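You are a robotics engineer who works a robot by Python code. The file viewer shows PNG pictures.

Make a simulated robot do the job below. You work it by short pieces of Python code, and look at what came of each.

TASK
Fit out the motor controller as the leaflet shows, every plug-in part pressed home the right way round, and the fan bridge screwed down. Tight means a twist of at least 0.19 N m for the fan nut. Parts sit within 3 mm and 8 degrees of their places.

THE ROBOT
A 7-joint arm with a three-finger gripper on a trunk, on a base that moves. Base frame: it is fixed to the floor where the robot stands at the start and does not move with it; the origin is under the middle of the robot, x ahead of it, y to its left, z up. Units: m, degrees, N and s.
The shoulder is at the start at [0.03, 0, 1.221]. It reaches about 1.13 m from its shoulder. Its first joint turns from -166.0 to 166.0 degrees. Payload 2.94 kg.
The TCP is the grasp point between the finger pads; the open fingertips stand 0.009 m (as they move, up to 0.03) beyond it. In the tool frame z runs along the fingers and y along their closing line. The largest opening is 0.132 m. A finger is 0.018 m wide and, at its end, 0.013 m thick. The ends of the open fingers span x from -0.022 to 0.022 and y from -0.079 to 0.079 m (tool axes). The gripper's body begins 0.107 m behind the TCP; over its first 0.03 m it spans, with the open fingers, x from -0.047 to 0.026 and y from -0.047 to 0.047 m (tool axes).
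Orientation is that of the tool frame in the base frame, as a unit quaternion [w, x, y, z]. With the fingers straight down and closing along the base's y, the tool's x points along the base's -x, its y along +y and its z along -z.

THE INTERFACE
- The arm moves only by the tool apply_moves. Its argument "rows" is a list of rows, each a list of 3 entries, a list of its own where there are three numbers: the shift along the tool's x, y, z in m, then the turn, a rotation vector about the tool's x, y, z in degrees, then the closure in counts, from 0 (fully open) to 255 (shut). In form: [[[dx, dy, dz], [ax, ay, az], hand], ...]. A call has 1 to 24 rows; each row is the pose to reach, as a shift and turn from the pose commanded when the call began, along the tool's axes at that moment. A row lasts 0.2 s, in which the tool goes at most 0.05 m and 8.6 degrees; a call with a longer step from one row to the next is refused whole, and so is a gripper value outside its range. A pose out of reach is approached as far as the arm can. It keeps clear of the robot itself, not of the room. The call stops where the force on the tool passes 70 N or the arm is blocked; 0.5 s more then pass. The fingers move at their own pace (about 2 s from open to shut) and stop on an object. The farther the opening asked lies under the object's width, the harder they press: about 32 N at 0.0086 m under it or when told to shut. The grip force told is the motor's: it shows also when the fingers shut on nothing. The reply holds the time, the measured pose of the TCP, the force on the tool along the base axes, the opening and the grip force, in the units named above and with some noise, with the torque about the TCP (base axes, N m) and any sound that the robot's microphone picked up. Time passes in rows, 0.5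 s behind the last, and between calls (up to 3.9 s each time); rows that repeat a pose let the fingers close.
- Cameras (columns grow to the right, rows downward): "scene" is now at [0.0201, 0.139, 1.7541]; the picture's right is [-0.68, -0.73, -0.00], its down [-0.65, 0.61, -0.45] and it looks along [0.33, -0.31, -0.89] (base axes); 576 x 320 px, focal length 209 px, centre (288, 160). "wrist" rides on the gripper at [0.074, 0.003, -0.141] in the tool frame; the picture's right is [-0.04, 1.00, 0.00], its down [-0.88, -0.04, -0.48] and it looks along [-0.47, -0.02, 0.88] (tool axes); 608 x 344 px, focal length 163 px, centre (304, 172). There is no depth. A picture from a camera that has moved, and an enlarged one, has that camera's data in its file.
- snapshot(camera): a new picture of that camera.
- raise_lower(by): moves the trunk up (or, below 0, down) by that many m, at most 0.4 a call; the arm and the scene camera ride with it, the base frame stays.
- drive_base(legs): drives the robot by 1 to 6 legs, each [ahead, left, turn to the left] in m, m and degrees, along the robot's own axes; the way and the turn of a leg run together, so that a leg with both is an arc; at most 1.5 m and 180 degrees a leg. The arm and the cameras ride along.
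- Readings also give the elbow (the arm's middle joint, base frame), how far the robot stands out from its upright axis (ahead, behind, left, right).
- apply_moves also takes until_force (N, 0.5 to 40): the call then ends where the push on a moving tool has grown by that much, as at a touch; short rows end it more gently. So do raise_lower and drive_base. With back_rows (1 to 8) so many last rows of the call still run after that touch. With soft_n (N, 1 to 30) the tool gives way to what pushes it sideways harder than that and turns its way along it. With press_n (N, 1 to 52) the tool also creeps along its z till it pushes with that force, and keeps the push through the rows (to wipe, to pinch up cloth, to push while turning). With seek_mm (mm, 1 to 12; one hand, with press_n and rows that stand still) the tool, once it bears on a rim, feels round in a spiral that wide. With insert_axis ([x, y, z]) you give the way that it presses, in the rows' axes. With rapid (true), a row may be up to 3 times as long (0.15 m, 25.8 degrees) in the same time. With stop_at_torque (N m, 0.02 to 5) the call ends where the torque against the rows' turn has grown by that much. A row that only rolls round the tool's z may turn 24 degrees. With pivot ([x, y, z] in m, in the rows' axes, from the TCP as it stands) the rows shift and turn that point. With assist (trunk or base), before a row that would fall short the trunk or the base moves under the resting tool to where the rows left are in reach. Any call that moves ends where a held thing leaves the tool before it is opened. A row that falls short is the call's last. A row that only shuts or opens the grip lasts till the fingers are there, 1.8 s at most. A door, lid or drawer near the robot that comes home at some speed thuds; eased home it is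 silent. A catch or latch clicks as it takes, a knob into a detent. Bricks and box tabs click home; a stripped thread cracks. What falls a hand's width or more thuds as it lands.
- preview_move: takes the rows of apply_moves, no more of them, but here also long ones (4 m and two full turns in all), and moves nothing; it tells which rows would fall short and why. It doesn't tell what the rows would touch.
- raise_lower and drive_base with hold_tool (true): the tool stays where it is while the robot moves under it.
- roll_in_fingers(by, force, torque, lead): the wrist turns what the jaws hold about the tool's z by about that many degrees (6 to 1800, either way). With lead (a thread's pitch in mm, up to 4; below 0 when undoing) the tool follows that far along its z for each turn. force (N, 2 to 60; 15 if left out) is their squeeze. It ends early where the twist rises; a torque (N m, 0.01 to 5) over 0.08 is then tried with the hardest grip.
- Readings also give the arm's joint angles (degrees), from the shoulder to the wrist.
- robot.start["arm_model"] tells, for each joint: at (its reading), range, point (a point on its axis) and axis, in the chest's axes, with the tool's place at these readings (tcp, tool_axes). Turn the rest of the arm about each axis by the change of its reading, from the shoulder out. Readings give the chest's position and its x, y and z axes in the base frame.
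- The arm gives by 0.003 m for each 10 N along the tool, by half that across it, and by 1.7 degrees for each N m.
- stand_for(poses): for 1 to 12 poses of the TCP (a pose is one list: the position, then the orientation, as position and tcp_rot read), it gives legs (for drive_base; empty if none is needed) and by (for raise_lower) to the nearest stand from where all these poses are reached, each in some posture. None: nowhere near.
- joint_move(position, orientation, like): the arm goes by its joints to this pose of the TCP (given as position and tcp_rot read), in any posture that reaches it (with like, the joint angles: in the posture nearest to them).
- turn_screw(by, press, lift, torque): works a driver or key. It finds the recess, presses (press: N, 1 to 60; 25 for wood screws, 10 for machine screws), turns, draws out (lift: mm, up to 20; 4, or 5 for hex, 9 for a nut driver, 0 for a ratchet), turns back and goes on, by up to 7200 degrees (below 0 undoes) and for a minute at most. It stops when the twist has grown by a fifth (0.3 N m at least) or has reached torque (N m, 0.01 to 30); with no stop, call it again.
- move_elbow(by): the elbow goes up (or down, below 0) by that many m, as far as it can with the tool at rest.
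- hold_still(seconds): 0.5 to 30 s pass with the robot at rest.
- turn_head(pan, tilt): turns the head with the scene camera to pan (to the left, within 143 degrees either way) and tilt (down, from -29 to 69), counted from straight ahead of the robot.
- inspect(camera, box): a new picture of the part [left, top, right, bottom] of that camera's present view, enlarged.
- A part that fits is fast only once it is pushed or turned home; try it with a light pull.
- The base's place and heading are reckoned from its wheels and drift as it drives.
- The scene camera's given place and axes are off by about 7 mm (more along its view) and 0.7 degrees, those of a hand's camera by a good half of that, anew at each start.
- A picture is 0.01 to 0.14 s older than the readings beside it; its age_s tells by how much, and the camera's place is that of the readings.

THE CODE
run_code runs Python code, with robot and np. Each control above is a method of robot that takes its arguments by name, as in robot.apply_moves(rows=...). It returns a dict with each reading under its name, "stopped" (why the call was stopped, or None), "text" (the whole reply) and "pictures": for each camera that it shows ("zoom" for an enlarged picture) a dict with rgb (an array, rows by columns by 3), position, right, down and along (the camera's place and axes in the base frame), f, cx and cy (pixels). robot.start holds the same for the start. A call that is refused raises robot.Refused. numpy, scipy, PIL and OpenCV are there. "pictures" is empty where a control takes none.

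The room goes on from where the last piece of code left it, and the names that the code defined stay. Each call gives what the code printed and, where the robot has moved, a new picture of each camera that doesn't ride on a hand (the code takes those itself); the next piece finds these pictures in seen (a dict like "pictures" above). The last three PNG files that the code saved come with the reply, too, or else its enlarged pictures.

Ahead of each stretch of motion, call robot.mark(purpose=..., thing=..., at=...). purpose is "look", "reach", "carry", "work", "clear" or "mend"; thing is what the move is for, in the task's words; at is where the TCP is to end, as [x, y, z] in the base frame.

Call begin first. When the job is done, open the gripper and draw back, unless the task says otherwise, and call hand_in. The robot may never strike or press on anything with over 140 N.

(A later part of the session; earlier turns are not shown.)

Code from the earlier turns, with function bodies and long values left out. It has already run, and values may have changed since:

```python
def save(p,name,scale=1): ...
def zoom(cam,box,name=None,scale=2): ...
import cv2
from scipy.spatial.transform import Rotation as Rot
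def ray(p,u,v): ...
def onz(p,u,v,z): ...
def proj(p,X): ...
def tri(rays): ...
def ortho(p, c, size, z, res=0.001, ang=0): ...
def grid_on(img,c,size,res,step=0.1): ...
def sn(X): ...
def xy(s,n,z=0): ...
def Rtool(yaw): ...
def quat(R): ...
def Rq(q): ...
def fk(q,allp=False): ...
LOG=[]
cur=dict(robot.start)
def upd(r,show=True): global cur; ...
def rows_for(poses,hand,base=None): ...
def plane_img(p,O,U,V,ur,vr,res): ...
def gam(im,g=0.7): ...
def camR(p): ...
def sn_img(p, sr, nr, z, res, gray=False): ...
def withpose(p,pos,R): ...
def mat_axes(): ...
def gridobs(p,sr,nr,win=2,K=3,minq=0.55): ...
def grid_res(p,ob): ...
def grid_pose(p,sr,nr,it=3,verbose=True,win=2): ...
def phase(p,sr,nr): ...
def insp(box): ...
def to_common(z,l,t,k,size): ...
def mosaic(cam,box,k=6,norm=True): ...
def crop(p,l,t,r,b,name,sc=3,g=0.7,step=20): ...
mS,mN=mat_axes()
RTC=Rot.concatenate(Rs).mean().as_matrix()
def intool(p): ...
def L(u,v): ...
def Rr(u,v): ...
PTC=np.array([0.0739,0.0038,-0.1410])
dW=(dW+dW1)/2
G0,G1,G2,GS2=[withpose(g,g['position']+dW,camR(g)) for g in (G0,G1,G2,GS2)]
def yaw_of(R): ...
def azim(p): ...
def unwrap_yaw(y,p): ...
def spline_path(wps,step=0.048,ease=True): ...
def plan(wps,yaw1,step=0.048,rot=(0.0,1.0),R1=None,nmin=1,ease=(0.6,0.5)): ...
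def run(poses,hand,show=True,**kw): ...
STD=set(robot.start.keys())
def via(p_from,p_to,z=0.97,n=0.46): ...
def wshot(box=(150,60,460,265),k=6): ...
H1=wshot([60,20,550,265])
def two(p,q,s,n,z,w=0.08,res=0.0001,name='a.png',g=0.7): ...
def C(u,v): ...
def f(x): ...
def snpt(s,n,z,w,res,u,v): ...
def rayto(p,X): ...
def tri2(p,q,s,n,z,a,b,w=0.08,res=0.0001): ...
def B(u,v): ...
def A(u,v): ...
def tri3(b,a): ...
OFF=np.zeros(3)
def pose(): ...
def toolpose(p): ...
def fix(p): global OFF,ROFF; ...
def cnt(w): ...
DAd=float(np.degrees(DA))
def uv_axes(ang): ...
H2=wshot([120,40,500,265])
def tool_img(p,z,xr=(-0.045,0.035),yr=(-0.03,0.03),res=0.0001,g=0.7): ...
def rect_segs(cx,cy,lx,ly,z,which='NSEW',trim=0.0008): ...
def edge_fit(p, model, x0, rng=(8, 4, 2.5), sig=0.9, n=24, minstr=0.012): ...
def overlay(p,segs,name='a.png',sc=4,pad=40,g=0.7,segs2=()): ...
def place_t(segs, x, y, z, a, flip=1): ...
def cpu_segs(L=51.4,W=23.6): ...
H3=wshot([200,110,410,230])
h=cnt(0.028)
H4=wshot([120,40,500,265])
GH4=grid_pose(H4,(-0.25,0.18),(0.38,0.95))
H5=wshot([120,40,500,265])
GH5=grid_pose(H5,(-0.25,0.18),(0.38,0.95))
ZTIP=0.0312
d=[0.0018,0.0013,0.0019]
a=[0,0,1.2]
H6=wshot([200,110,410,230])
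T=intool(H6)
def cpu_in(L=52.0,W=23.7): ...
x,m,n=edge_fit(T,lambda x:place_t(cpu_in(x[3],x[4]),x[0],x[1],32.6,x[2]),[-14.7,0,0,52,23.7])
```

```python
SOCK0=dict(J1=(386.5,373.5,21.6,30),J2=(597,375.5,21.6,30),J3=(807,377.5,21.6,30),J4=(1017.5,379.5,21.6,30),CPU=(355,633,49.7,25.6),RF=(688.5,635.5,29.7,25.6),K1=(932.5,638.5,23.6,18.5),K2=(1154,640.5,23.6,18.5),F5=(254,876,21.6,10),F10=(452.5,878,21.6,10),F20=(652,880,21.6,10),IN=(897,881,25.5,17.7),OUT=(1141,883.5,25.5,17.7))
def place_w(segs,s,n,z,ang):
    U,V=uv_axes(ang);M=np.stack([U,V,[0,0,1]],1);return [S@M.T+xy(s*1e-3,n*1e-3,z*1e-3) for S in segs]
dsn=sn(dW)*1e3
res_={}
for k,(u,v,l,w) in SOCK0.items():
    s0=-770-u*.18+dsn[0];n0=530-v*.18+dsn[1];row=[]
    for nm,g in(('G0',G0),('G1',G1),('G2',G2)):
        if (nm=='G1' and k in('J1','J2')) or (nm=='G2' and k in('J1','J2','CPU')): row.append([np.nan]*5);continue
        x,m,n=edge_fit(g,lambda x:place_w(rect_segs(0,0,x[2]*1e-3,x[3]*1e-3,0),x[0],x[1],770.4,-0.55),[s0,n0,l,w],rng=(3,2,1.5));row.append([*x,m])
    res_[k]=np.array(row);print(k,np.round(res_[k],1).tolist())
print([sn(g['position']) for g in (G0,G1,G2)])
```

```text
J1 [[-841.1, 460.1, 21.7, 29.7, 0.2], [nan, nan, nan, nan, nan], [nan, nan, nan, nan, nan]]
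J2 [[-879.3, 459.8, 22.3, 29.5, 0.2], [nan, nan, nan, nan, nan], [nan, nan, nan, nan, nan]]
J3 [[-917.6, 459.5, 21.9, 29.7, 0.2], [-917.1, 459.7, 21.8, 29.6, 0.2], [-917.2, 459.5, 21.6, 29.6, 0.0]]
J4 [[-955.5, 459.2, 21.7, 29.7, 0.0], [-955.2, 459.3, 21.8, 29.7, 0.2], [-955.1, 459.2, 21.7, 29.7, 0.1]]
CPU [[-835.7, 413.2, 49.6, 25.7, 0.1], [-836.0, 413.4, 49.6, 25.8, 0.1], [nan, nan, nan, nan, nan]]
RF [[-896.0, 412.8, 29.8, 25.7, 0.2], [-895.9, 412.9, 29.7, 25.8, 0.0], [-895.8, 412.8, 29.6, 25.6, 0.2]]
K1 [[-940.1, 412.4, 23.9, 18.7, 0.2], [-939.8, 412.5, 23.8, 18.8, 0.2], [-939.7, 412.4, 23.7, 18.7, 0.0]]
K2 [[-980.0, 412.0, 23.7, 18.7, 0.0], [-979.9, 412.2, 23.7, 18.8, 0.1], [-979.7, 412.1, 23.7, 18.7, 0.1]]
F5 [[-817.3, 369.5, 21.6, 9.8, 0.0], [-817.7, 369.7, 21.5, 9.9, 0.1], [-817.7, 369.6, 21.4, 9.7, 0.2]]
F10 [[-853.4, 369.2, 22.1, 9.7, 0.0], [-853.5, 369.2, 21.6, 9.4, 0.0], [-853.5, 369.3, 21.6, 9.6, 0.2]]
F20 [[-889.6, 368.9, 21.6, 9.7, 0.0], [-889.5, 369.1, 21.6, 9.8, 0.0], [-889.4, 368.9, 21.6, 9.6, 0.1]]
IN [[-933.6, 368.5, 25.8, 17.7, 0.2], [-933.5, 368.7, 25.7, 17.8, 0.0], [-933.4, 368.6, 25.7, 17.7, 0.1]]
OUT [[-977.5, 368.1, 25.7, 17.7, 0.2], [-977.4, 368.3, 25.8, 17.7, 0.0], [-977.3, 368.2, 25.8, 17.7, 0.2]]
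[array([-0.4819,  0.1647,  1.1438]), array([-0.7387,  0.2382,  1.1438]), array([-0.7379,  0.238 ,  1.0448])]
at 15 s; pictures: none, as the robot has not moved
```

```python
SOCK=dict(J1=(-841.2,460.2,21.7,29.7),J2=(-879.2,459.85,21.7,29.7),J3=(-917.2,459.5,21.7,29.7),J4=(-955.2,459.2,21.7,29.7),CPU=(-835.9,413.3,49.7,25.7),RF=(-895.9,412.8,29.7,25.7),K1=(-939.8,412.4,23.7,18.7),K2=(-979.8,412.1,23.7,18.7),F5=(-817.6,369.6,21.6,9.7),F10=(-853.5,369.25,21.6,9.7),F20=(-889.5,368.95,21.6,9.7),IN=(-933.5,368.6,25.7,17.7),OUT=(-977.4,368.2,25.7,17.7))
ZS=770.4;BA=-0.5
def O768(u,v): return xy(-0.77-u*0.00018,0.53-v*0.00018,0.768)+dW
def O7696(u,v): return xy(-0.77-u*0.00018,0.53-v*0.00018,0.7696)+dW
for nm,a0,a1,a2 in [('L top',(425,141),(229,199),(249,134)),('L foot',(145,405),(173,395),(169,412)),('R top',None,(1416,210),(1494,144)),('R foot',(1170,412),(1198,404),(1180,420)),('L thread',(372,199),(217,243),(232,199))]:
    rs=[rayto(G1,O768(*a1)),rayto(G2,O7696(*a2))]+([rayto(G0,O768(*a0))] if a0 else [])
    X,e=tri(rs);print(nm,sn(X)*1e3,np.round(np.array(e)*1e3,2))
T=intool(H2)
for nm,(u,v),x in [('tip outer',(880,375),0.021),('k1 c',(920,450),0.024),('k1 out',(1025,480),0.020),('k2 c',(995,598),0.024),('k2 out',(1120,630),0.020),('k3 c',(1103,808),0.025),('k3 in',(945,850),0.021)]:
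    o,d=ray(T,850+u/2.2,430+v/2.2);print(nm,(o+d*(x-o[0])/d[0])*1e3,'half opening 13.2')
```

```text
L top [-804.097   460.9476  814.0398] [0.11 0.04 0.14]
L foot [-804.3528  460.293   761.204 ] [0.2  0.08 0.12]
R top [-990.8419  457.9724  815.5871] [0.08 0.08]
R foot [-992.4925  458.7778  761.254 ] [0.03 0.06 0.04]
L thread [-803.9405  459.4164  805.316 ] [0.15 0.22 0.11]
tip outer [21.     26.4203 26.0261] half opening 13.2
k1 c [24.     25.684  -0.4347] half opening 13.2
k1 out [20.     33.7874  3.6494] half opening 13.2
k2 c [ 24.     26.29  -26.137] half opening 13.2
k2 out [ 20.      34.577  -22.4854] half opening 13.2
k3 c [ 25.      26.4956 -53.2454] half opening 13.2
k3 in [ 21.      19.9133 -49.6542] half opening 13.2
at 15 s; pictures: none, as the robot has not moved
```

```python
STUD=dict(L=(-804.2,460.4),R=(-992.3,458.8))
CMD=[None,None]
def pose(): return CMD[0].copy(),CMD[1].copy()
def rdpose(): return np.array(cur['position'],float)+OFF,Rq(cur['tcp_rot'])
def fix(p,show=True):
    global OFF
    pt,Rt=toolpose(p);OFF=pt-np.array(cur['position']);d=pt-CMD[0] if CMD[0] is not None else 0*pt;CMD[0],CMD[1]=pt,Rt
    if show: print('fix: tcp sn',np.round(sn(pt)*1e3,2),'yaw %.2f'%(yaw_of(Rt)-DAd),'tilt',np.round(np.degrees(sn(Rt[:,2])[:2]),2),'was off by',np.round(sn(d)*1e3,2),'OFF',np.round(sn(OFF)*1e3,1))
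STD|={"joints allow a turn about the tool's z of"}
def run(poses,hand,show=True,**kw):
    hs=list(hand) if hasattr(hand,'__len__') else [hand]*len(poses)
    i=0;n=len(poses);nc=int(np.ceil(n/24));per=int(np.ceil(n/nc))
    while i<n:
        r=upd(robot.apply_moves(rows=rows_for(poses[i:i+per],hs[i:i+per],pose()),**kw),show)
        extra={k:v for k,v in r.items() if k not in STD}
        if extra: print(extra)
        if r['stopped']:
            CMD[0]=rdpose()[0]; return r
        i+=per;CMD[0],CMD[1]=[np.array(a) for a in poses[min(i,n)-1]]
    return r
def wshot(box=(150,60,460,265),k=6):
    p=mosaic('wrist',box,k); p['tcp'],p['R']=pose();p['rd']=np.array(cur['position']);p['w']=cur['gripper_width'];p['nom']=(p['position'].copy(),camR(p))
    return withpose(p,p['tcp']+p['R']@PTC,p['R']@RTC)
def at(p): return list(map(float,np.asarray(p)-OFF))
def tool_for(target,ang,inh,flip=1):
    # tool pose that puts a part held at inh=(x,y,z,a) to target (mat frame, m) with its u axis at ang
    yaw=DAd+ang-90+inh[3]+(0 if flip==1 else 180);R=Rtool(yaw)
    return np.asarray(target)-R@(np.array(inh[:3])*1e-3),yaw
pt,Rt=toolpose(GH5);CMD[0]=pt+Rt@np.array([0.0018,0.0013,0.0019]);CMD[1]=Rt@Rot.from_rotvec([0,0,np.radians(1.2)]).as_matrix()
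OFF=xy(-0.0023,0.0033,-0.0008)
inh=[-15.2,0.0,32.6,0.6]
tp,yw=tool_for(xy(SOCK['CPU'][0]*1e-3,SOCK['CPU'][1]*1e-3,(ZS+9.3+7)*1e-3),BA,inh)
# check of the sign convention
print(sn(tp),yw-DAd,Rtool(yw)@place_t([np.array([[1.,0,0]])],0,0,0,inh[3])[0][0],uv_axes(BA)[0])
p0=pose()[0]
def carry_wps(p0,tp,up=0.055,dn=0.045,zt=0.96):
    return [p0+[0,0,up]]+[xy(-0.20,0.475,zt),xy(-0.66,0.45,zt)]+[tp+[0,0,dn],tp]
ps=plan(carry_wps(p0,tp),yw,step=0.0495,rot=(0.08,0.9));print(len(ps),[np.round(sn(p)*1e3).tolist() for p,_ in ps])
```

```text
[-0.8207  0.4133  0.8193] -89.9 [-0.3714 -0.9285  0.    ] [-0.3714 -0.9285 -0.    ]
24 [[78.0, 625.0, 824.0], [72.0, 620.0, 870.0], [40.0, 599.0, 899.0], [2.0, 576.0, 918.0], [-37.0, 552.0, 933.0], [-78.0, 529.0, 944.0], [-120.0, 507.0, 952.0], [-164.0, 488.0, 958.0], [-209.0, 473.0, 960.0], [-257.0, 464.0, 960.0], [-305.0, 459.0, 960.0], [-353.0, 457.0, 960.0], [-401.0, 457.0, 960.0], [-449.0, 457.0, 960.0], [-498.0, 458.0, 960.0], [-546.0, 458.0, 960.0], [-594.0, 456.0, 960.0], [-642.0, 452.0, 960.0], [-689.0, 445.0, 957.0], [-734.0, 435.0, 942.0], [-776.0, 425.0, 921.0], [-811.0, 416.0, 889.0], [-821.0, 413.0, 843.0], [-821.0, 413.0, 819.0]]
at 15 s; pictures: none, as the robot has not moved
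```

```python
HG=cnt(0.011)
robot.mark(purpose='carry',thing='CPU module',at=at(tp))
r=run(ps,HG)
B1=wshot([130,30,480,265]);GB1=grid_pose(B1,(-1.2,-0.6),(0.38,0.7));fix(GB1)
def sock_segs(k):
    s,n,l,w=SOCK[k];return place_w(rect_segs(0,0,l*1e-3,w*1e-3,0,trim=0),s,n,ZS,BA)
allsock=sum([sock_segs(k) for k in SOCK],[])
overlay(GB1,allsock,'a.png',pad=30)
T=intool(B1)
x,m,n=edge_fit(T,lambda x:place_t(cpu_in(52.3,23.7)[:2]+cpu_in(52.3,23.7)[3:],x[0],x[1],32.6,x[2]),[-15.3,0,0.6],rng=(5,3,2));print(x,m,n)
overlay(T,place_t(cpu_segs(52.3,23.7),x[0],x[1],32.6,x[2]),'b.png',pad=80);
```

```text
t 21.0 pos [ 0.0852 -0.9126  0.8168] sn [-0.8193  0.4109] F [-0.5, 0.4, 0.3] M [-0.04, -0.01, 0.03] w 0.0183 gf 18.9 stop None
n 653 mad 0.075 dpos mm [ 6.22   -1.431  -2.4716] drot(cam) deg [-0.1211 -0.0873  0.0353] sd [0.0938 0.0701 0.0846]
fix: tcp sn [-820.06  419.33  816.99] yaw -89.97 tilt [-0.12 -0.07] was off by [ 0.64  6.06 -2.31] OFF [-0.7  8.5  0.2]
[-15.5774  -0.2995   1.0975] 0.16411513887304705 31
at 21 s; pictures: scene, a.png, b.png
```

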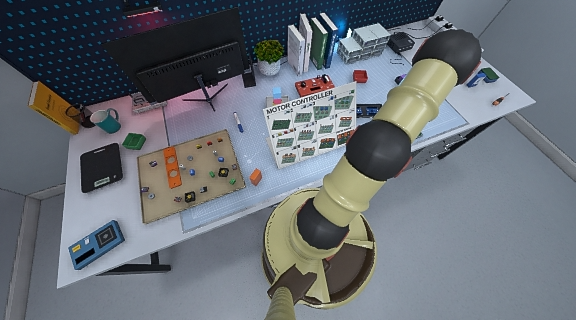

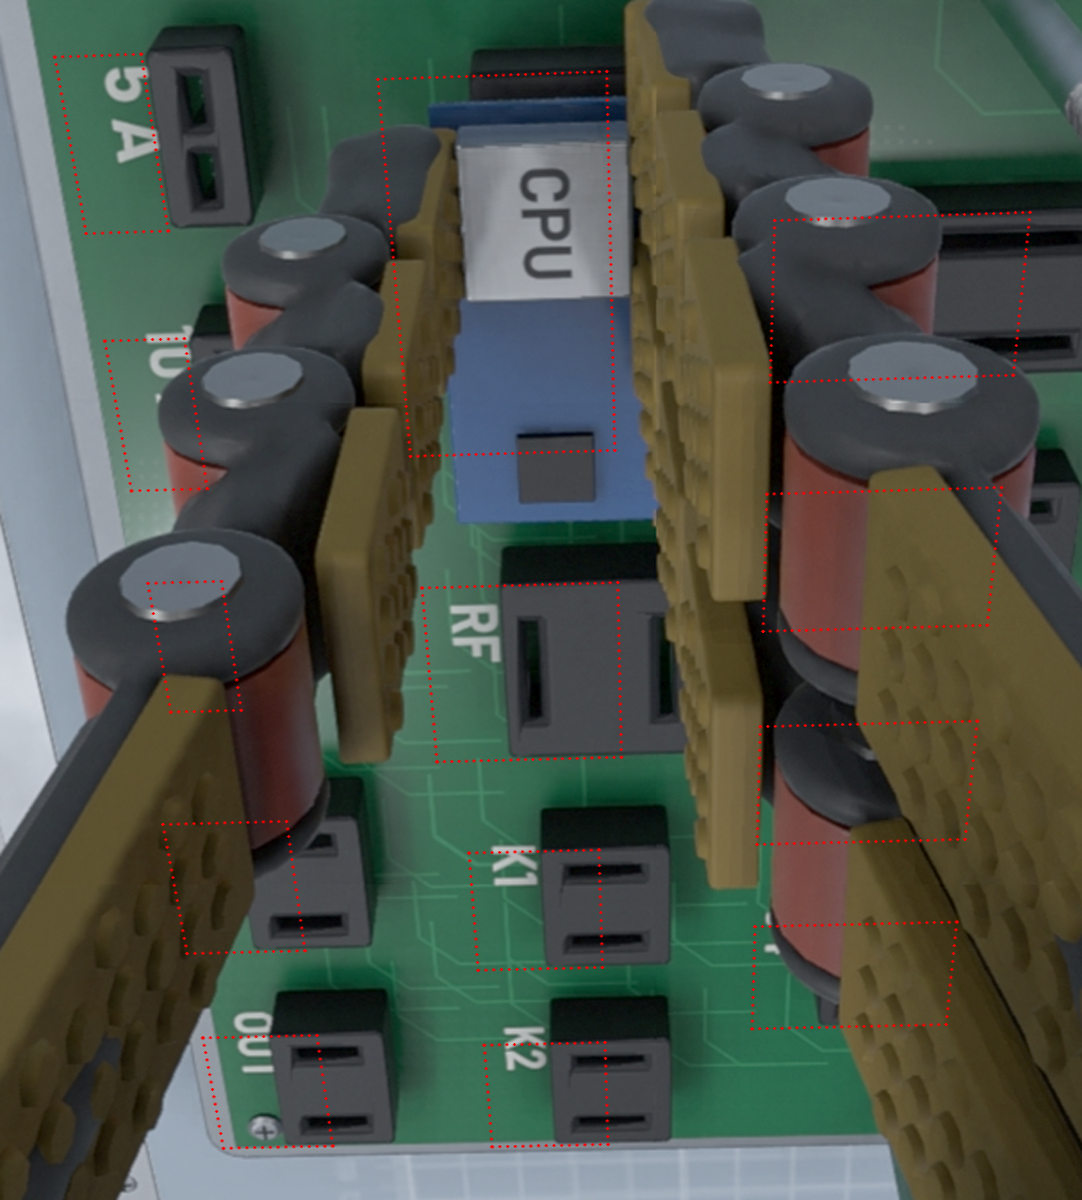

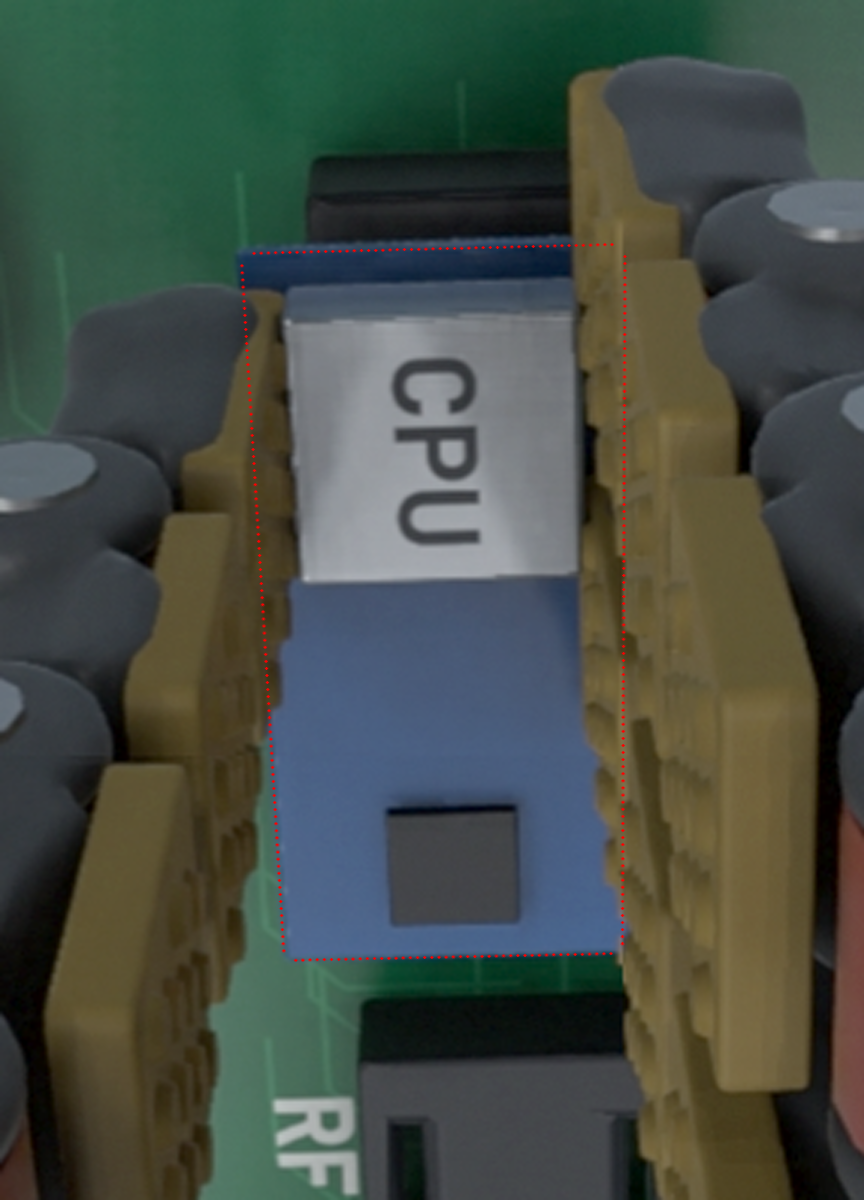

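```python
def edge_score(p,segs):
    img=np.log(np.asarray(p['rgb']).astype(np.float32)+12);sc=0
    for sg in segs:
        P=proj(p,sg[0]+(sg[1]-sg[0])*np.linspace(.1,.9,10)[:,None]);t=P[-1]-P[0];t/=np.linalg.norm(t);nr=np.array([-t[1],t[0]])
        Q=P[None]+np.array([-3,3])[:,None,None]*nr
        if Q.min()<1 or Q[...,0].max()>img.shape[1]-1 or Q[...,1].max()>img.shape[0]-1: continue
        v=cv2.remap(img,(Q[...,0]-.5).astype(np.float32),(Q[...,1]-.5).astype(np.float32),cv2.INTER_LINEAR)
        sc+=min(np.linalg.norm(np.median(v[1]-v[0],0)),0.6)
    return sc
def board_pose(p,verbose=True):
    g=grid_pose(p,(-1.2,-0.6),(0.38,0.7),verbose=verbose)
    c=[(edge_score(withpose(g,g['position']+0.01*(i*mS+j*mN),camR(g)),allsock),i,j) for i in(-1,0,1) for j in(-1,0,1)]
    c.sort(reverse=True);_,i,j=c[0]
    if verbose: print('cell',np.round(c[:2],1).tolist())
    return withpose(g,g['position']+0.01*(i*mS+j*mN),camR(g))
def sock_check(g,keys):
    out=[]
    for k in keys:
        s,n,l,w=SOCK[k];x,m,_=edge_fit(g,lambda x:place_w(rect_segs(0,0,l*1e-3,w*1e-3,0),s+x[0],n+x[1],ZS,BA),[0,0],rng=(4,2.5));out.append((k,np.round(x,2).tolist(),round(m,2)))
    print(out)
GB1=board_pose(B1);CMD[0]=tp.copy();fix(GB1);sock_check(GB1,['F5','K1','K2','OUT'])
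inh=[-15.65,-0.3,32.3,1.1]
tp,yw=tool_for(xy(SOCK['CPU'][0]*1e-3,SOCK['CPU'][1]*1e-3,(ZS+9.3+2.2)*1e-3),BA,inh)
robot.mark(purpose='carry',thing='CPU module',at=at(tp))
r=run(plan([tp],yw,nmin=2),HG)
B2=wshot([130,30,480,265]);GB2=board_pose(B2);fix(GB2);sock_check(GB2,['F5','K1','K2','OUT'])
def part_world(g,inh,flip=1):
    pt,Rt=toolpose(g);c=pt+Rt@(np.array(inh[:3])*1e-3);return np.round(sn(c)*1e3,2),round(yaw_of(Rt)-DAd+90-inh[3]-(0 if flip==1 else 180),2)
print(part_world(GB2,inh),SOCK['CPU'])
overlay(GB2,sock_segs('CPU')+sock_segs('RF')+sock_segs('F5'),'a.png',pad=30);
```

```text
n 653 mad 0.075 dpos mm [ 6.22   -1.431  -2.4716] drot(cam) deg [-0.1211 -0.0873  0.0353] sd [0.0938 0.0701 0.0846]
cell [[15.3, 0.0, -1.0], [10.7, -1.0, -1.0]]
fix: tcp sn [-820.16  409.33  816.99] yaw -89.97 tilt [-0.12 -0.07] was off by [ 0.54 -3.94 -2.31] OFF [-0.8 -1.5  0.2]
[('F5', [0.04, 0.03], 0.22), ('K1', [0.11, 0.07], 0.47), ('K2', [0.19, 0.06], 0.22), ('OUT', [0.03, 0.04], 0.13)]
t 22.4 pos [ 0.0872 -0.9131  0.8155] sn [-0.8191  0.4129] F [-0.3, -0.1, -0.1] M [-0.03, -0.01, -0.01] w 0.0183 gf 18.9 stop None
n 633 mad 0.075 dpos mm [-1.3872 -0.2391  1.5503] drot(cam) deg [0.3442 0.0077 0.0814] sd [0.0952 0.0753 0.0899]
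cell [[15.9, 0.0, 0.0], [11.5, -1.0, 0.0]]
fix: tcp sn [-820.13  412.28  815.31] yaw -89.47 tilt [0.34 0.06] was off by [ 0.12 -1.15  1.11] OFF [-1.1 -0.6 -0.2]
[('F5', [0.09, 0.03], 0.23), ('K1', [0.1, 0.01], 0.25), ('K2', [0.23, 0.11], 0.27), ('OUT', [0.03, 0.03], 0.02)]
(array([-835.59,  412.16,  782.92]), -0.57) (-835.9, 413.3, 49.7, 25.7)
at 22 s; pictures: scene, a.png
```

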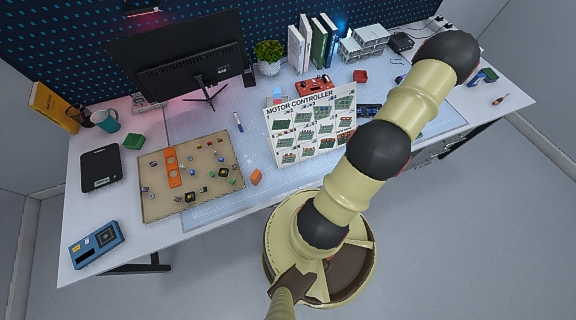

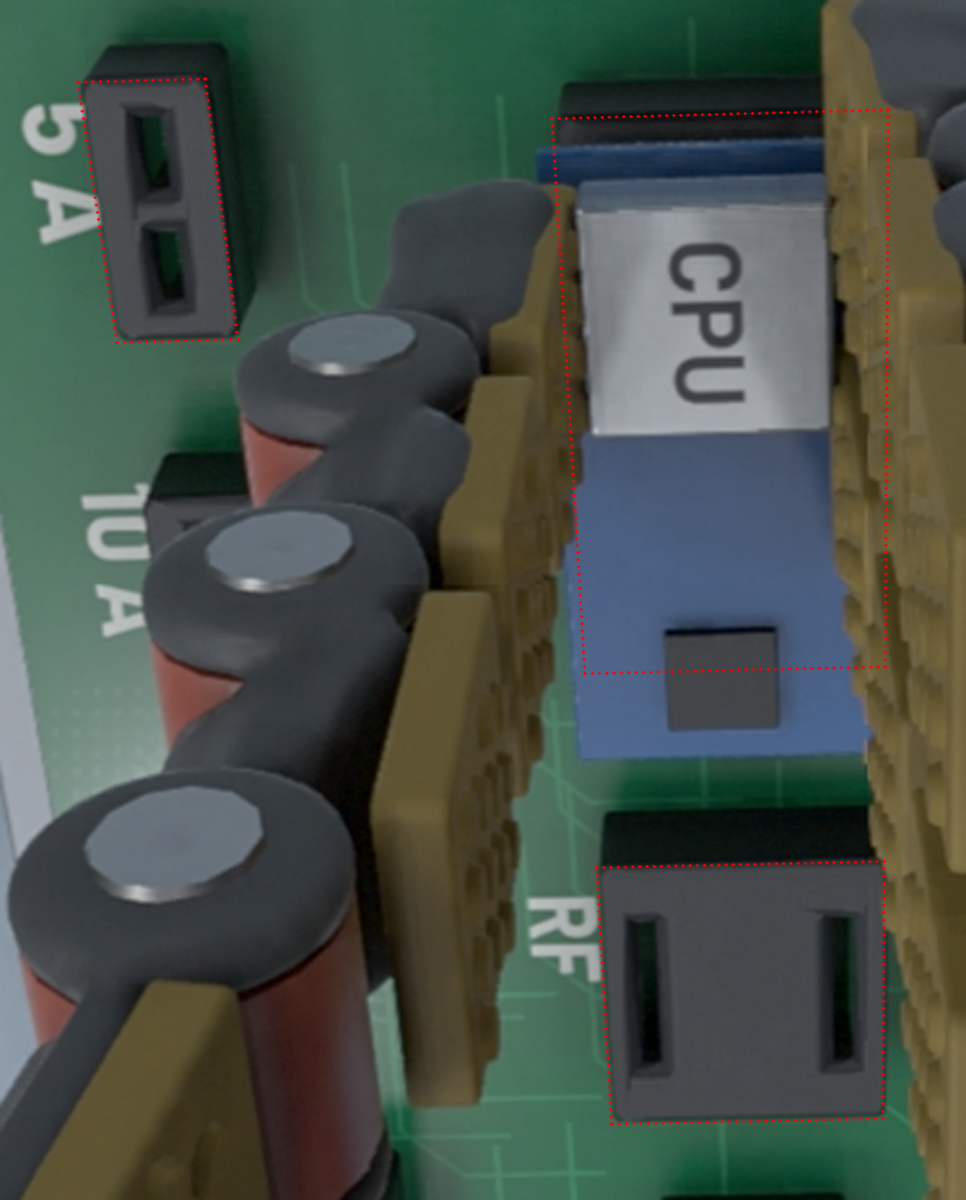

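```python
tp,yw=tool_for(xy(SOCK['CPU'][0]*1e-3,SOCK['CPU'][1]*1e-3,(ZS+9.3+2.0)*1e-3),BA,inh)
R=Rtool(yw)
robot.mark(purpose='work',thing='CPU module',at=at(tp-[0,0,0.0095]))
ps=[(tp-[0,0,0.0015*k],R) for k in range(0,9)]
r=run(ps,HG,until_force=4);print(r['text'])
B3=wshot([130,30,480,265]);GB3=board_pose(B3);fix(GB3);sock_check(GB3,['F5','K1','K2','OUT'])
T=intool(B3)
x,m,n=edge_fit(T,lambda x:place_t(cpu_in(52.3,23.7)[:2]+cpu_in(52.3,23.7)[3:],x[0],x[1],32.6,x[2]),[-15.3,0,0.6],rng=(5,3,2));print(x,m,n)
print(part_world(GB3,inh),SOCK['CPU'])
overlay(GB3,sock_segs('CPU')+sock_segs('RF')+sock_segs('F5'),'a.png',pad=30);
```

```text
t 23.9 pos [ 0.0884 -0.9147  0.813 ] sn [-0.8201  0.4146] F [-0.8, -0.1, 0.5] M [0.01, 0.03, -0.01] w 0.0183 gf 19.1 stop stopped in row 5: the force on the tool changed by as much as was asked; the commanded pose now lies on the row's line, as far along as the tool got
{'stopped in row 5': "the force on the tool changed by as much as was asked; the commanded pose now lies on the row's line, as far along as the tool got"}
time_s: 23.9
position: [0.0884, -0.9147, 0.813]
tcp_rot: [-0.002, 0.821, 0.571, -0.001]
contact_force: [-0.8, -0.1, 0.5]
moment: [0.01, 0.03, -0.01]
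gripper_width: 0.0183
finger_force: 19.1
joint angles: [82.6, 35.5, 26.6, 77.4, -0.4, 40.5, 28.1]
elbow: [0.0509, -0.6116, 1.3714]
joints allow a turn about the tool's z of: [140.0, -200.0]
trunk travel left (down, up): [-0.185, 0.355]
robot x, y, heading: [-0.0252, -0.2668, 0.1]
stands out: [0.27, 0.27, 0.27, 0.703]
chest position: [-0.0223, -0.2724, 1.1205]
chest axes: [[1.0, -0.0002, -0.0011], [0.0002, 1.0, 0.0044], [0.0011, -0.0044, 1.0]]
head pan, tilt: [-43.1, 62.9]
stopped in row 5: the force on the tool changed by as much as was asked; the commanded pose now lies on the row's line, as far along as the tool got
n 611 mad 0.075 dpos mm [ 0.742   2.1434 -0.5491] drot(cam) deg [-0.425  -0.0616 -0.5544] sd [0.095  0.0748 0.0906]
cell [[16.0, 0.0, 0.0], [11.9, -1.0, 0.0]]
fix: tcp sn [-819.96  413.68  812.81] yaw -89.01 tilt [-0.07 -0.27] was off by [ 1.23 -0.31 -0.  ] OFF [ 0.2 -1.  -0.2]
[('F5', [0.08, 0.04], 0.23), ('K1', [0.18, 0.01], 0.43), ('K2', [0.21, 0.04], 0.22), ('OUT', [0.16, 0.03], 0.02)]
[-15.5405  -0.2792   0.9244] 0.11983326260673384 26
(array([-835.65,  413.49,  780.53]), -0.11) (-835.9, 413.3, 49.7, 25.7)
at 24 s; pictures: scene, a.png
```

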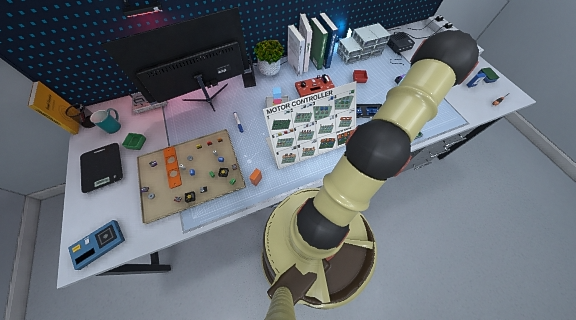

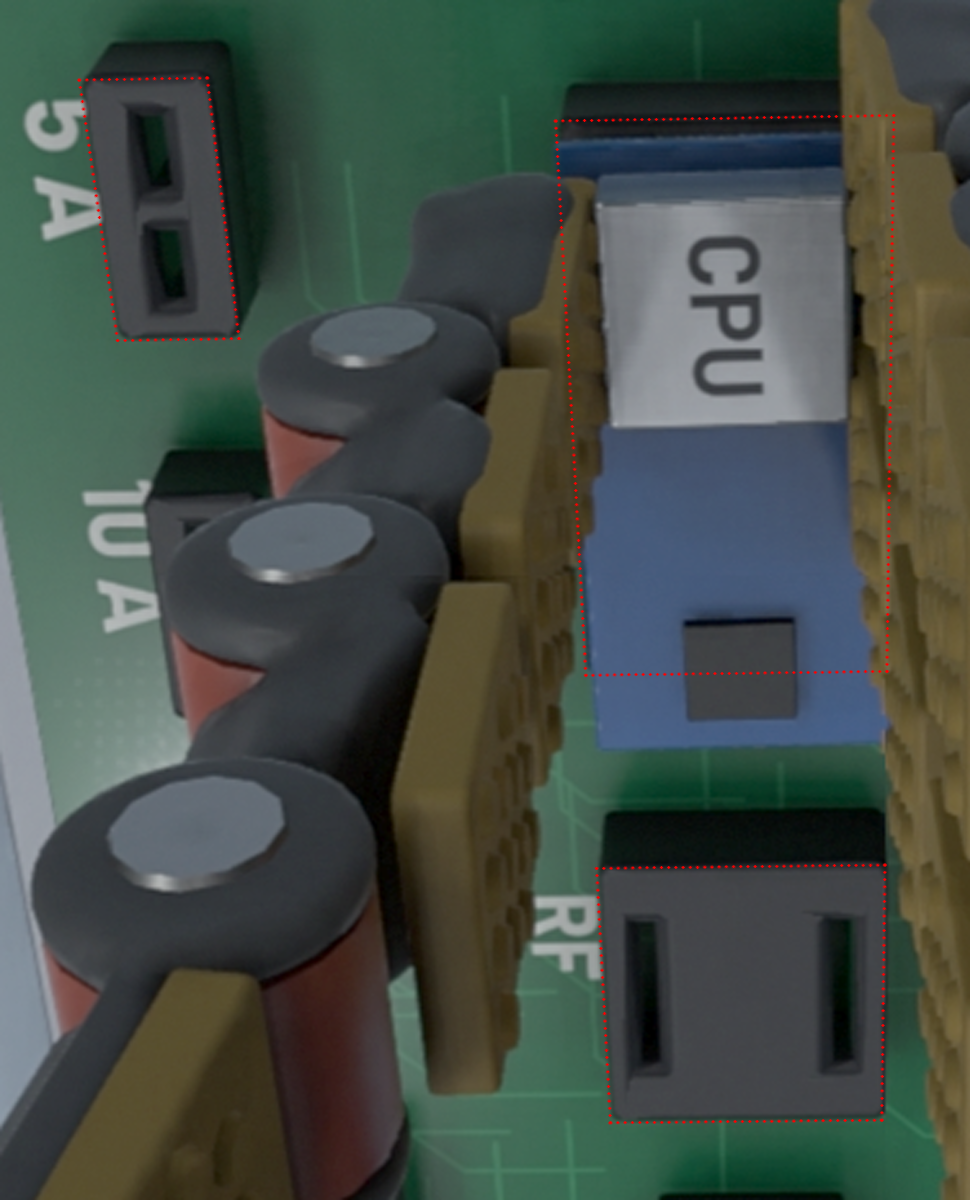

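```python
STD|=set()
def rep(r):
    ls=[l for l in r['text'].split('\n') if l.split(':')[0] not in ('time_s','position','tcp_rot','contact_force','moment','gripper_width','finger_force','joint angles','elbow','trunk travel left (down, up)','robot x, y, heading','stands out','chest position','chest axes','head pan, tilt',"joints allow a turn about the tool's z of")]
    if ls: print('  >>',' | '.join(ls))
def still(n,h): return [[[0,0,0],[0,0,0],float(h)]]*n
r=upd(robot.apply_moves(rows=still(6,HG),press_n=20,seek_mm=2));rep(r)
CMD[0]=rdpose()[0]
B4=wshot([130,30,480,265]);GB4=board_pose(B4);fix(GB4);sock_check(GB4,['F5','K1','K2','OUT'])
T=intool(B4)
x,m,n=edge_fit(T,lambda x:place_t(cpu_in(52.3,23.7)[:2]+cpu_in(52.3,23.7)[3:],x[0],x[1],32.6,x[2]),[-15.3,0,0.6],rng=(5,3,2));print(x,m,n)
print(part_world(GB4,inh),SOCK['CPU'])
overlay(GB4,sock_segs('CPU')+sock_segs('RF')+sock_segs('F5'),'a.png',pad=30);
```

```text
t 27.0 pos [ 0.0892 -0.9144  0.8063] sn [-0.8195  0.4153] F [-0.4, 1.5, -0.6] M [0.04, 0.0, -0.03] w 0.0183 gf 19.4 stop stopped in row 6: it sank and bears again, or is held from two sides; the commanded pose is now the measured one
  >> mean force: [-0.93, 1.53, 8.86] | the tool went since the first touch: [0.0001, 0.0001, -0.0053] | heard: snap | stopped in row 6: it sank and bears again, or is held from two sides; the commanded pose is now the measured one
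n 575 mad 0.075 dpos mm [-0.2161  1.0398 -0.5071] drot(cam) deg [-0.7341  0.003   0.2823] sd [0.1197 0.0768 0.1011]
cell [[17.1, 0.0, 0.0], [11.4, -1.0, 0.0]]
fix: tcp sn [-820.29  413.7   806.56] yaw -89.25 tilt [-0.81 -0.16] was off by [-0.91 -0.61  0.46] OFF [-0.8 -1.6  0.3]
[('F5', [0.07, 0.03], 0.23), ('K1', [0.05, 0.03], 0.19), ('K2', [0.14, 0.01], 0.25), ('OUT', [0.16, 0.03], 0.12)]
[-15.0922  -0.5718   0.4775] 0.13429411487687457 27
(array([-836.4 ,  413.52,  774.49]), -0.35) (-835.9, 413.3, 49.7, 25.7)
at 27 s; pictures: scene, a.png
```

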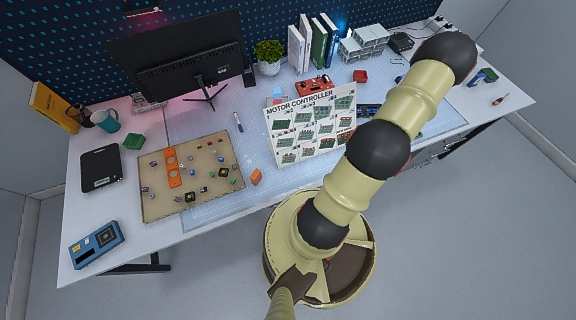

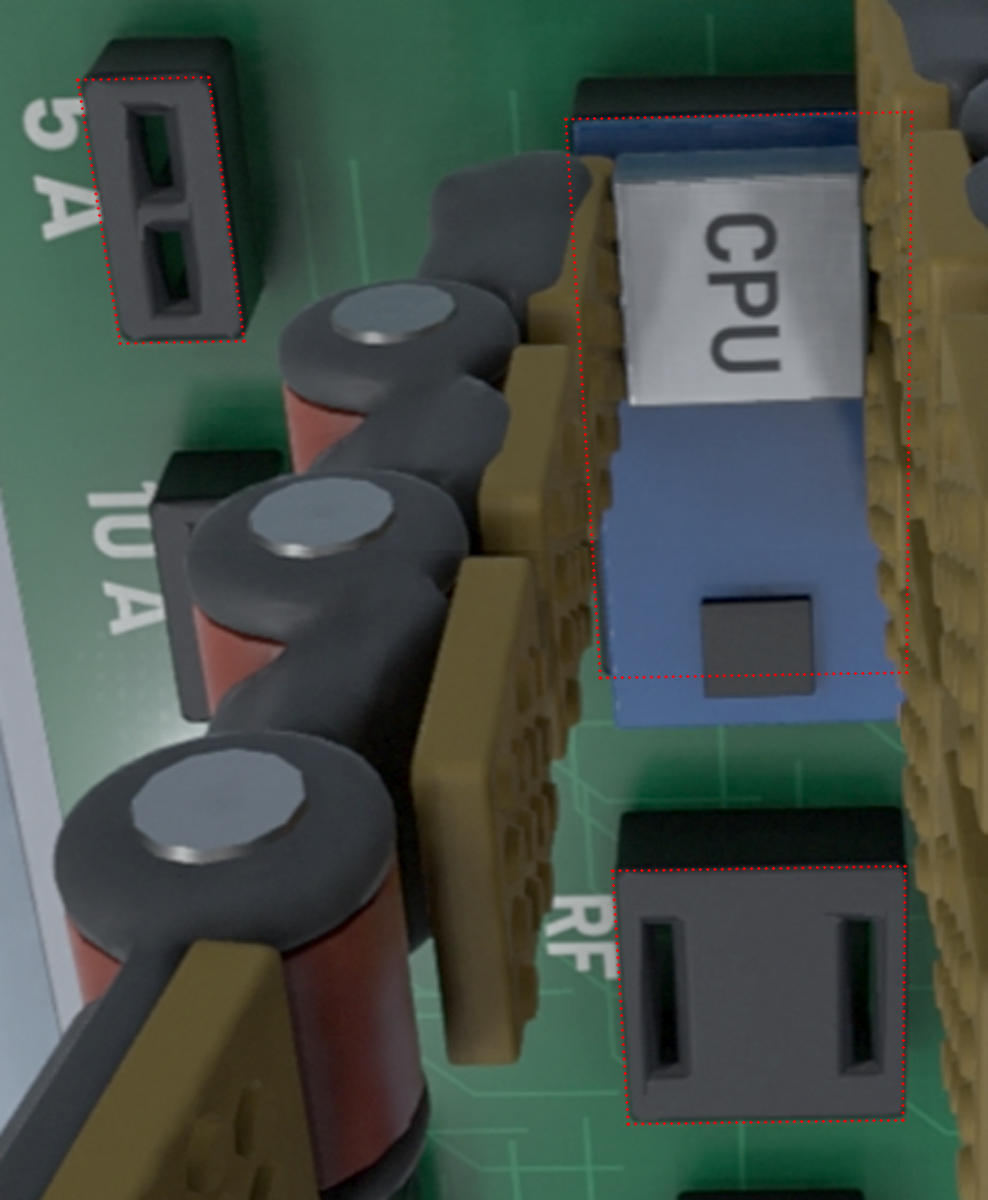

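```python
robot.mark(purpose='work',thing='CPU module',at=at(pose()[0]+[0,0,0.0015]))
p0,R=pose()
r=run([(p0+[0,0,0.001],R),(p0+[0,0,0.002],R),(p0+[0,0,0.002],R),(p0+[0,0,0.002],R)],HG);rep(r)
B5=wshot([130,30,480,265]);GB5=board_pose(B5);fix(GB5)
T=intool(B5)
x,m,n=edge_fit(T,lambda x:place_t(cpu_in(52.3,23.7)[:2]+cpu_in(52.3,23.7)[3:],x[0],x[1],32.6,x[2]),[-15.3,0,0.6],rng=(5,3,2));print(x,m,n)
print(part_world(GB5,inh),SOCK['CPU'])
overlay(GB5,sock_segs('CPU')+sock_segs('RF')+sock_segs('F5'),'a.png',pad=30);
```

```text
t 27.8 pos [ 0.0891 -0.9145  0.8063] sn [-0.8197  0.4152] F [0.2, -1.1, -4.5] M [0.07, 0.01, -0.04] w 0.0183 gf 19.0 stop None
{'mean force': [-0.46, 0.7, -2.44]}
  >> mean force: [-0.46, 0.7, -2.44]
n 575 mad 0.075 dpos mm [-0.0471 -0.0207 -1.981 ] drot(cam) deg [ 0.0127  0.0082 -0.0051] sd [0.1188 0.0762 0.1004]
cell [[17.3, 0.0, 0.0], [11.3, -1.0, 0.0]]
fix: tcp sn [-820.3   413.69  806.56] yaw -89.24 tilt [-0.8  -0.15] was off by [-0.01 -0.01 -2.  ] OFF [-0.6 -1.5  0.3]
[-15.0796  -0.5386   0.5802] 0.13776209271780565 26
(array([-836.4 ,  413.51,  774.48]), -0.34) (-835.9, 413.3, 49.7, 25.7)
at 28 s; pictures: scene, a.png
```

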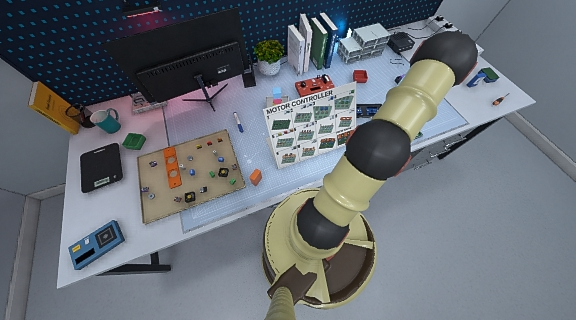

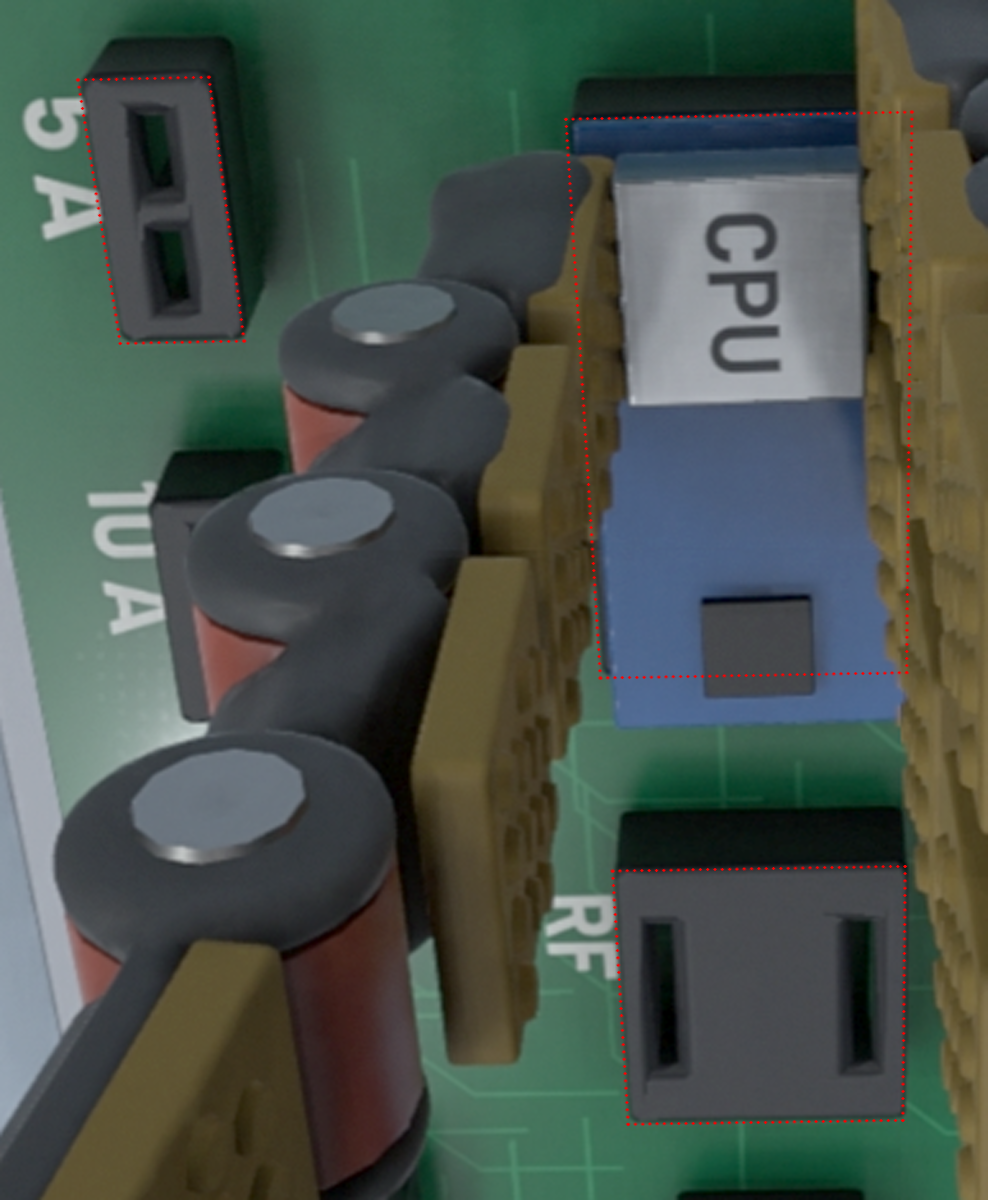

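```python
def zoff(p):
    s=sn(p)[0];f=(s+0.82)/0.89;return xy(-0.0007+f*(-0.0016),-0.0013+f*0.0046,0.0001-f*0.0008)
def rdpose():
    p=np.array(cur['position'],float);return p+zoff(p),Rq(cur['tcp_rot'])
def at(p): return list(map(float,np.round(np.asarray(p)-zoff(p),4)))
def wshot(box=(150,60,460,265),k=6):
    p=mosaic('wrist',box,k); p['tcp'],p['R']=rdpose();p['rd']=np.array(cur['position']);p['w']=cur['gripper_width'];p['nom']=(p['position'].copy(),camR(p))
    return withpose(p,p['tcp']+p['R']@PTC,p['R']@RTC)
def run(poses,hand,show=True,**kw):
    hs=list(hand) if hasattr(hand,'__len__') else [hand]*len(poses)
    i=0;n=len(poses);nc=int(np.ceil(n/24));per=int(np.ceil(n/nc))
    while i<n:
        r=upd(robot.apply_moves(rows=rows_for(poses[i:i+per],hs[i:i+per],pose()),**kw),show);rep(r)
        if r['stopped']:
            CMD[0]=rdpose()[0]; return r
        i+=per;CMD[0],CMD[1]=[np.array(a) for a in poses[min(i,n)-1]]
    return r
def back_wps(p0,tp,up=0.04,dn=0.05,zt=0.96):
    return [p0+[0,0,up],xy(-0.66,0.45,zt),xy(-0.20,0.475,zt),tp+[0,0,dn],tp]
def release(w,thing,n=1):
    p0,R=pose();robot.mark(purpose='clear',thing=thing,at=at(p0));return run([(p0,R)]*n,cnt(w))
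CMD[0]=CMD[0]+[0,0,0.002]
release(0.026,'CPU module')
U,V=uv_axes(-5.6);rf=xy(0.0948,0.4675,0.7623)
tp=rf-U*0.0062+[0,0,ZTIP+0.0012+0.022]
robot.mark(purpose='reach',thing='RF module',at=at(tp))
ps=plan(back_wps(pose()[0],tp),DAd-5.6-90,step=0.0495,rot=(0.1,0.9));print(len(ps))
r=run(ps,cnt(0.028))
def tray_pose(p): return grid_pose(p,(-0.25,0.2),(0.36,0.95))
H=wshot([100,30,500,265]);GH=tray_pose(H);fix(GH)
def rf_segs(L=30.0,W=23.7): return rect_segs(0,0,L*1e-3,W*1e-3,0)
x,m,n=edge_fit(GH,lambda x:place_w(rf_segs(x[3],x[4]),x[0],x[1],762.3,x[2]),[94.8,467.5,-5.6,30,23.7],rng=(6,3,2));print(x,m,n)
overlay(GH,place_w(rf_segs(x[3],x[4]),x[0],x[1],762.3,x[2]),'a.png',pad=120)
SB=mosaic('scene',[365,105,430,155]);save(SB,'b.png',3)
```

```text
t 29.2 pos [ 0.0892 -0.914   0.809 ] sn [-0.8192  0.4151] F [-0.6, 0.0, -0.1] M [-0.06, 0.05, -0.02] w 0.0264 gf 0.0 stop None
  >> mean force: [-0.22, 0.05, -1.0]
23
t 35.0 pos [ 0.4762 -0.0755  0.8132] sn [0.1026 0.4711] F [0.0, 0.3, 0.2] M [0.05, 0.03, 0.0] w 0.0286 gf 0.1 stop None
n 160 mad 0.102 dpos mm [-1.1065  1.8857 -0.2352] drot(cam) deg [-0.0728  0.1646 -0.0567] sd [0.3037 0.4444 0.6053]
fix: tcp sn [101.39 473.28 812.33] yaw -95.23 tilt [-0.41  0.15] was off by [ 0.42  5.17 -4.37] OFF [-1.2  2.2 -0.9]
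[ 94.8217 468.1052  -5.9558  30.0487  23.2639] 0.08178470655849826 51
at 35 s; pictures: scene, a.png, b.png
```

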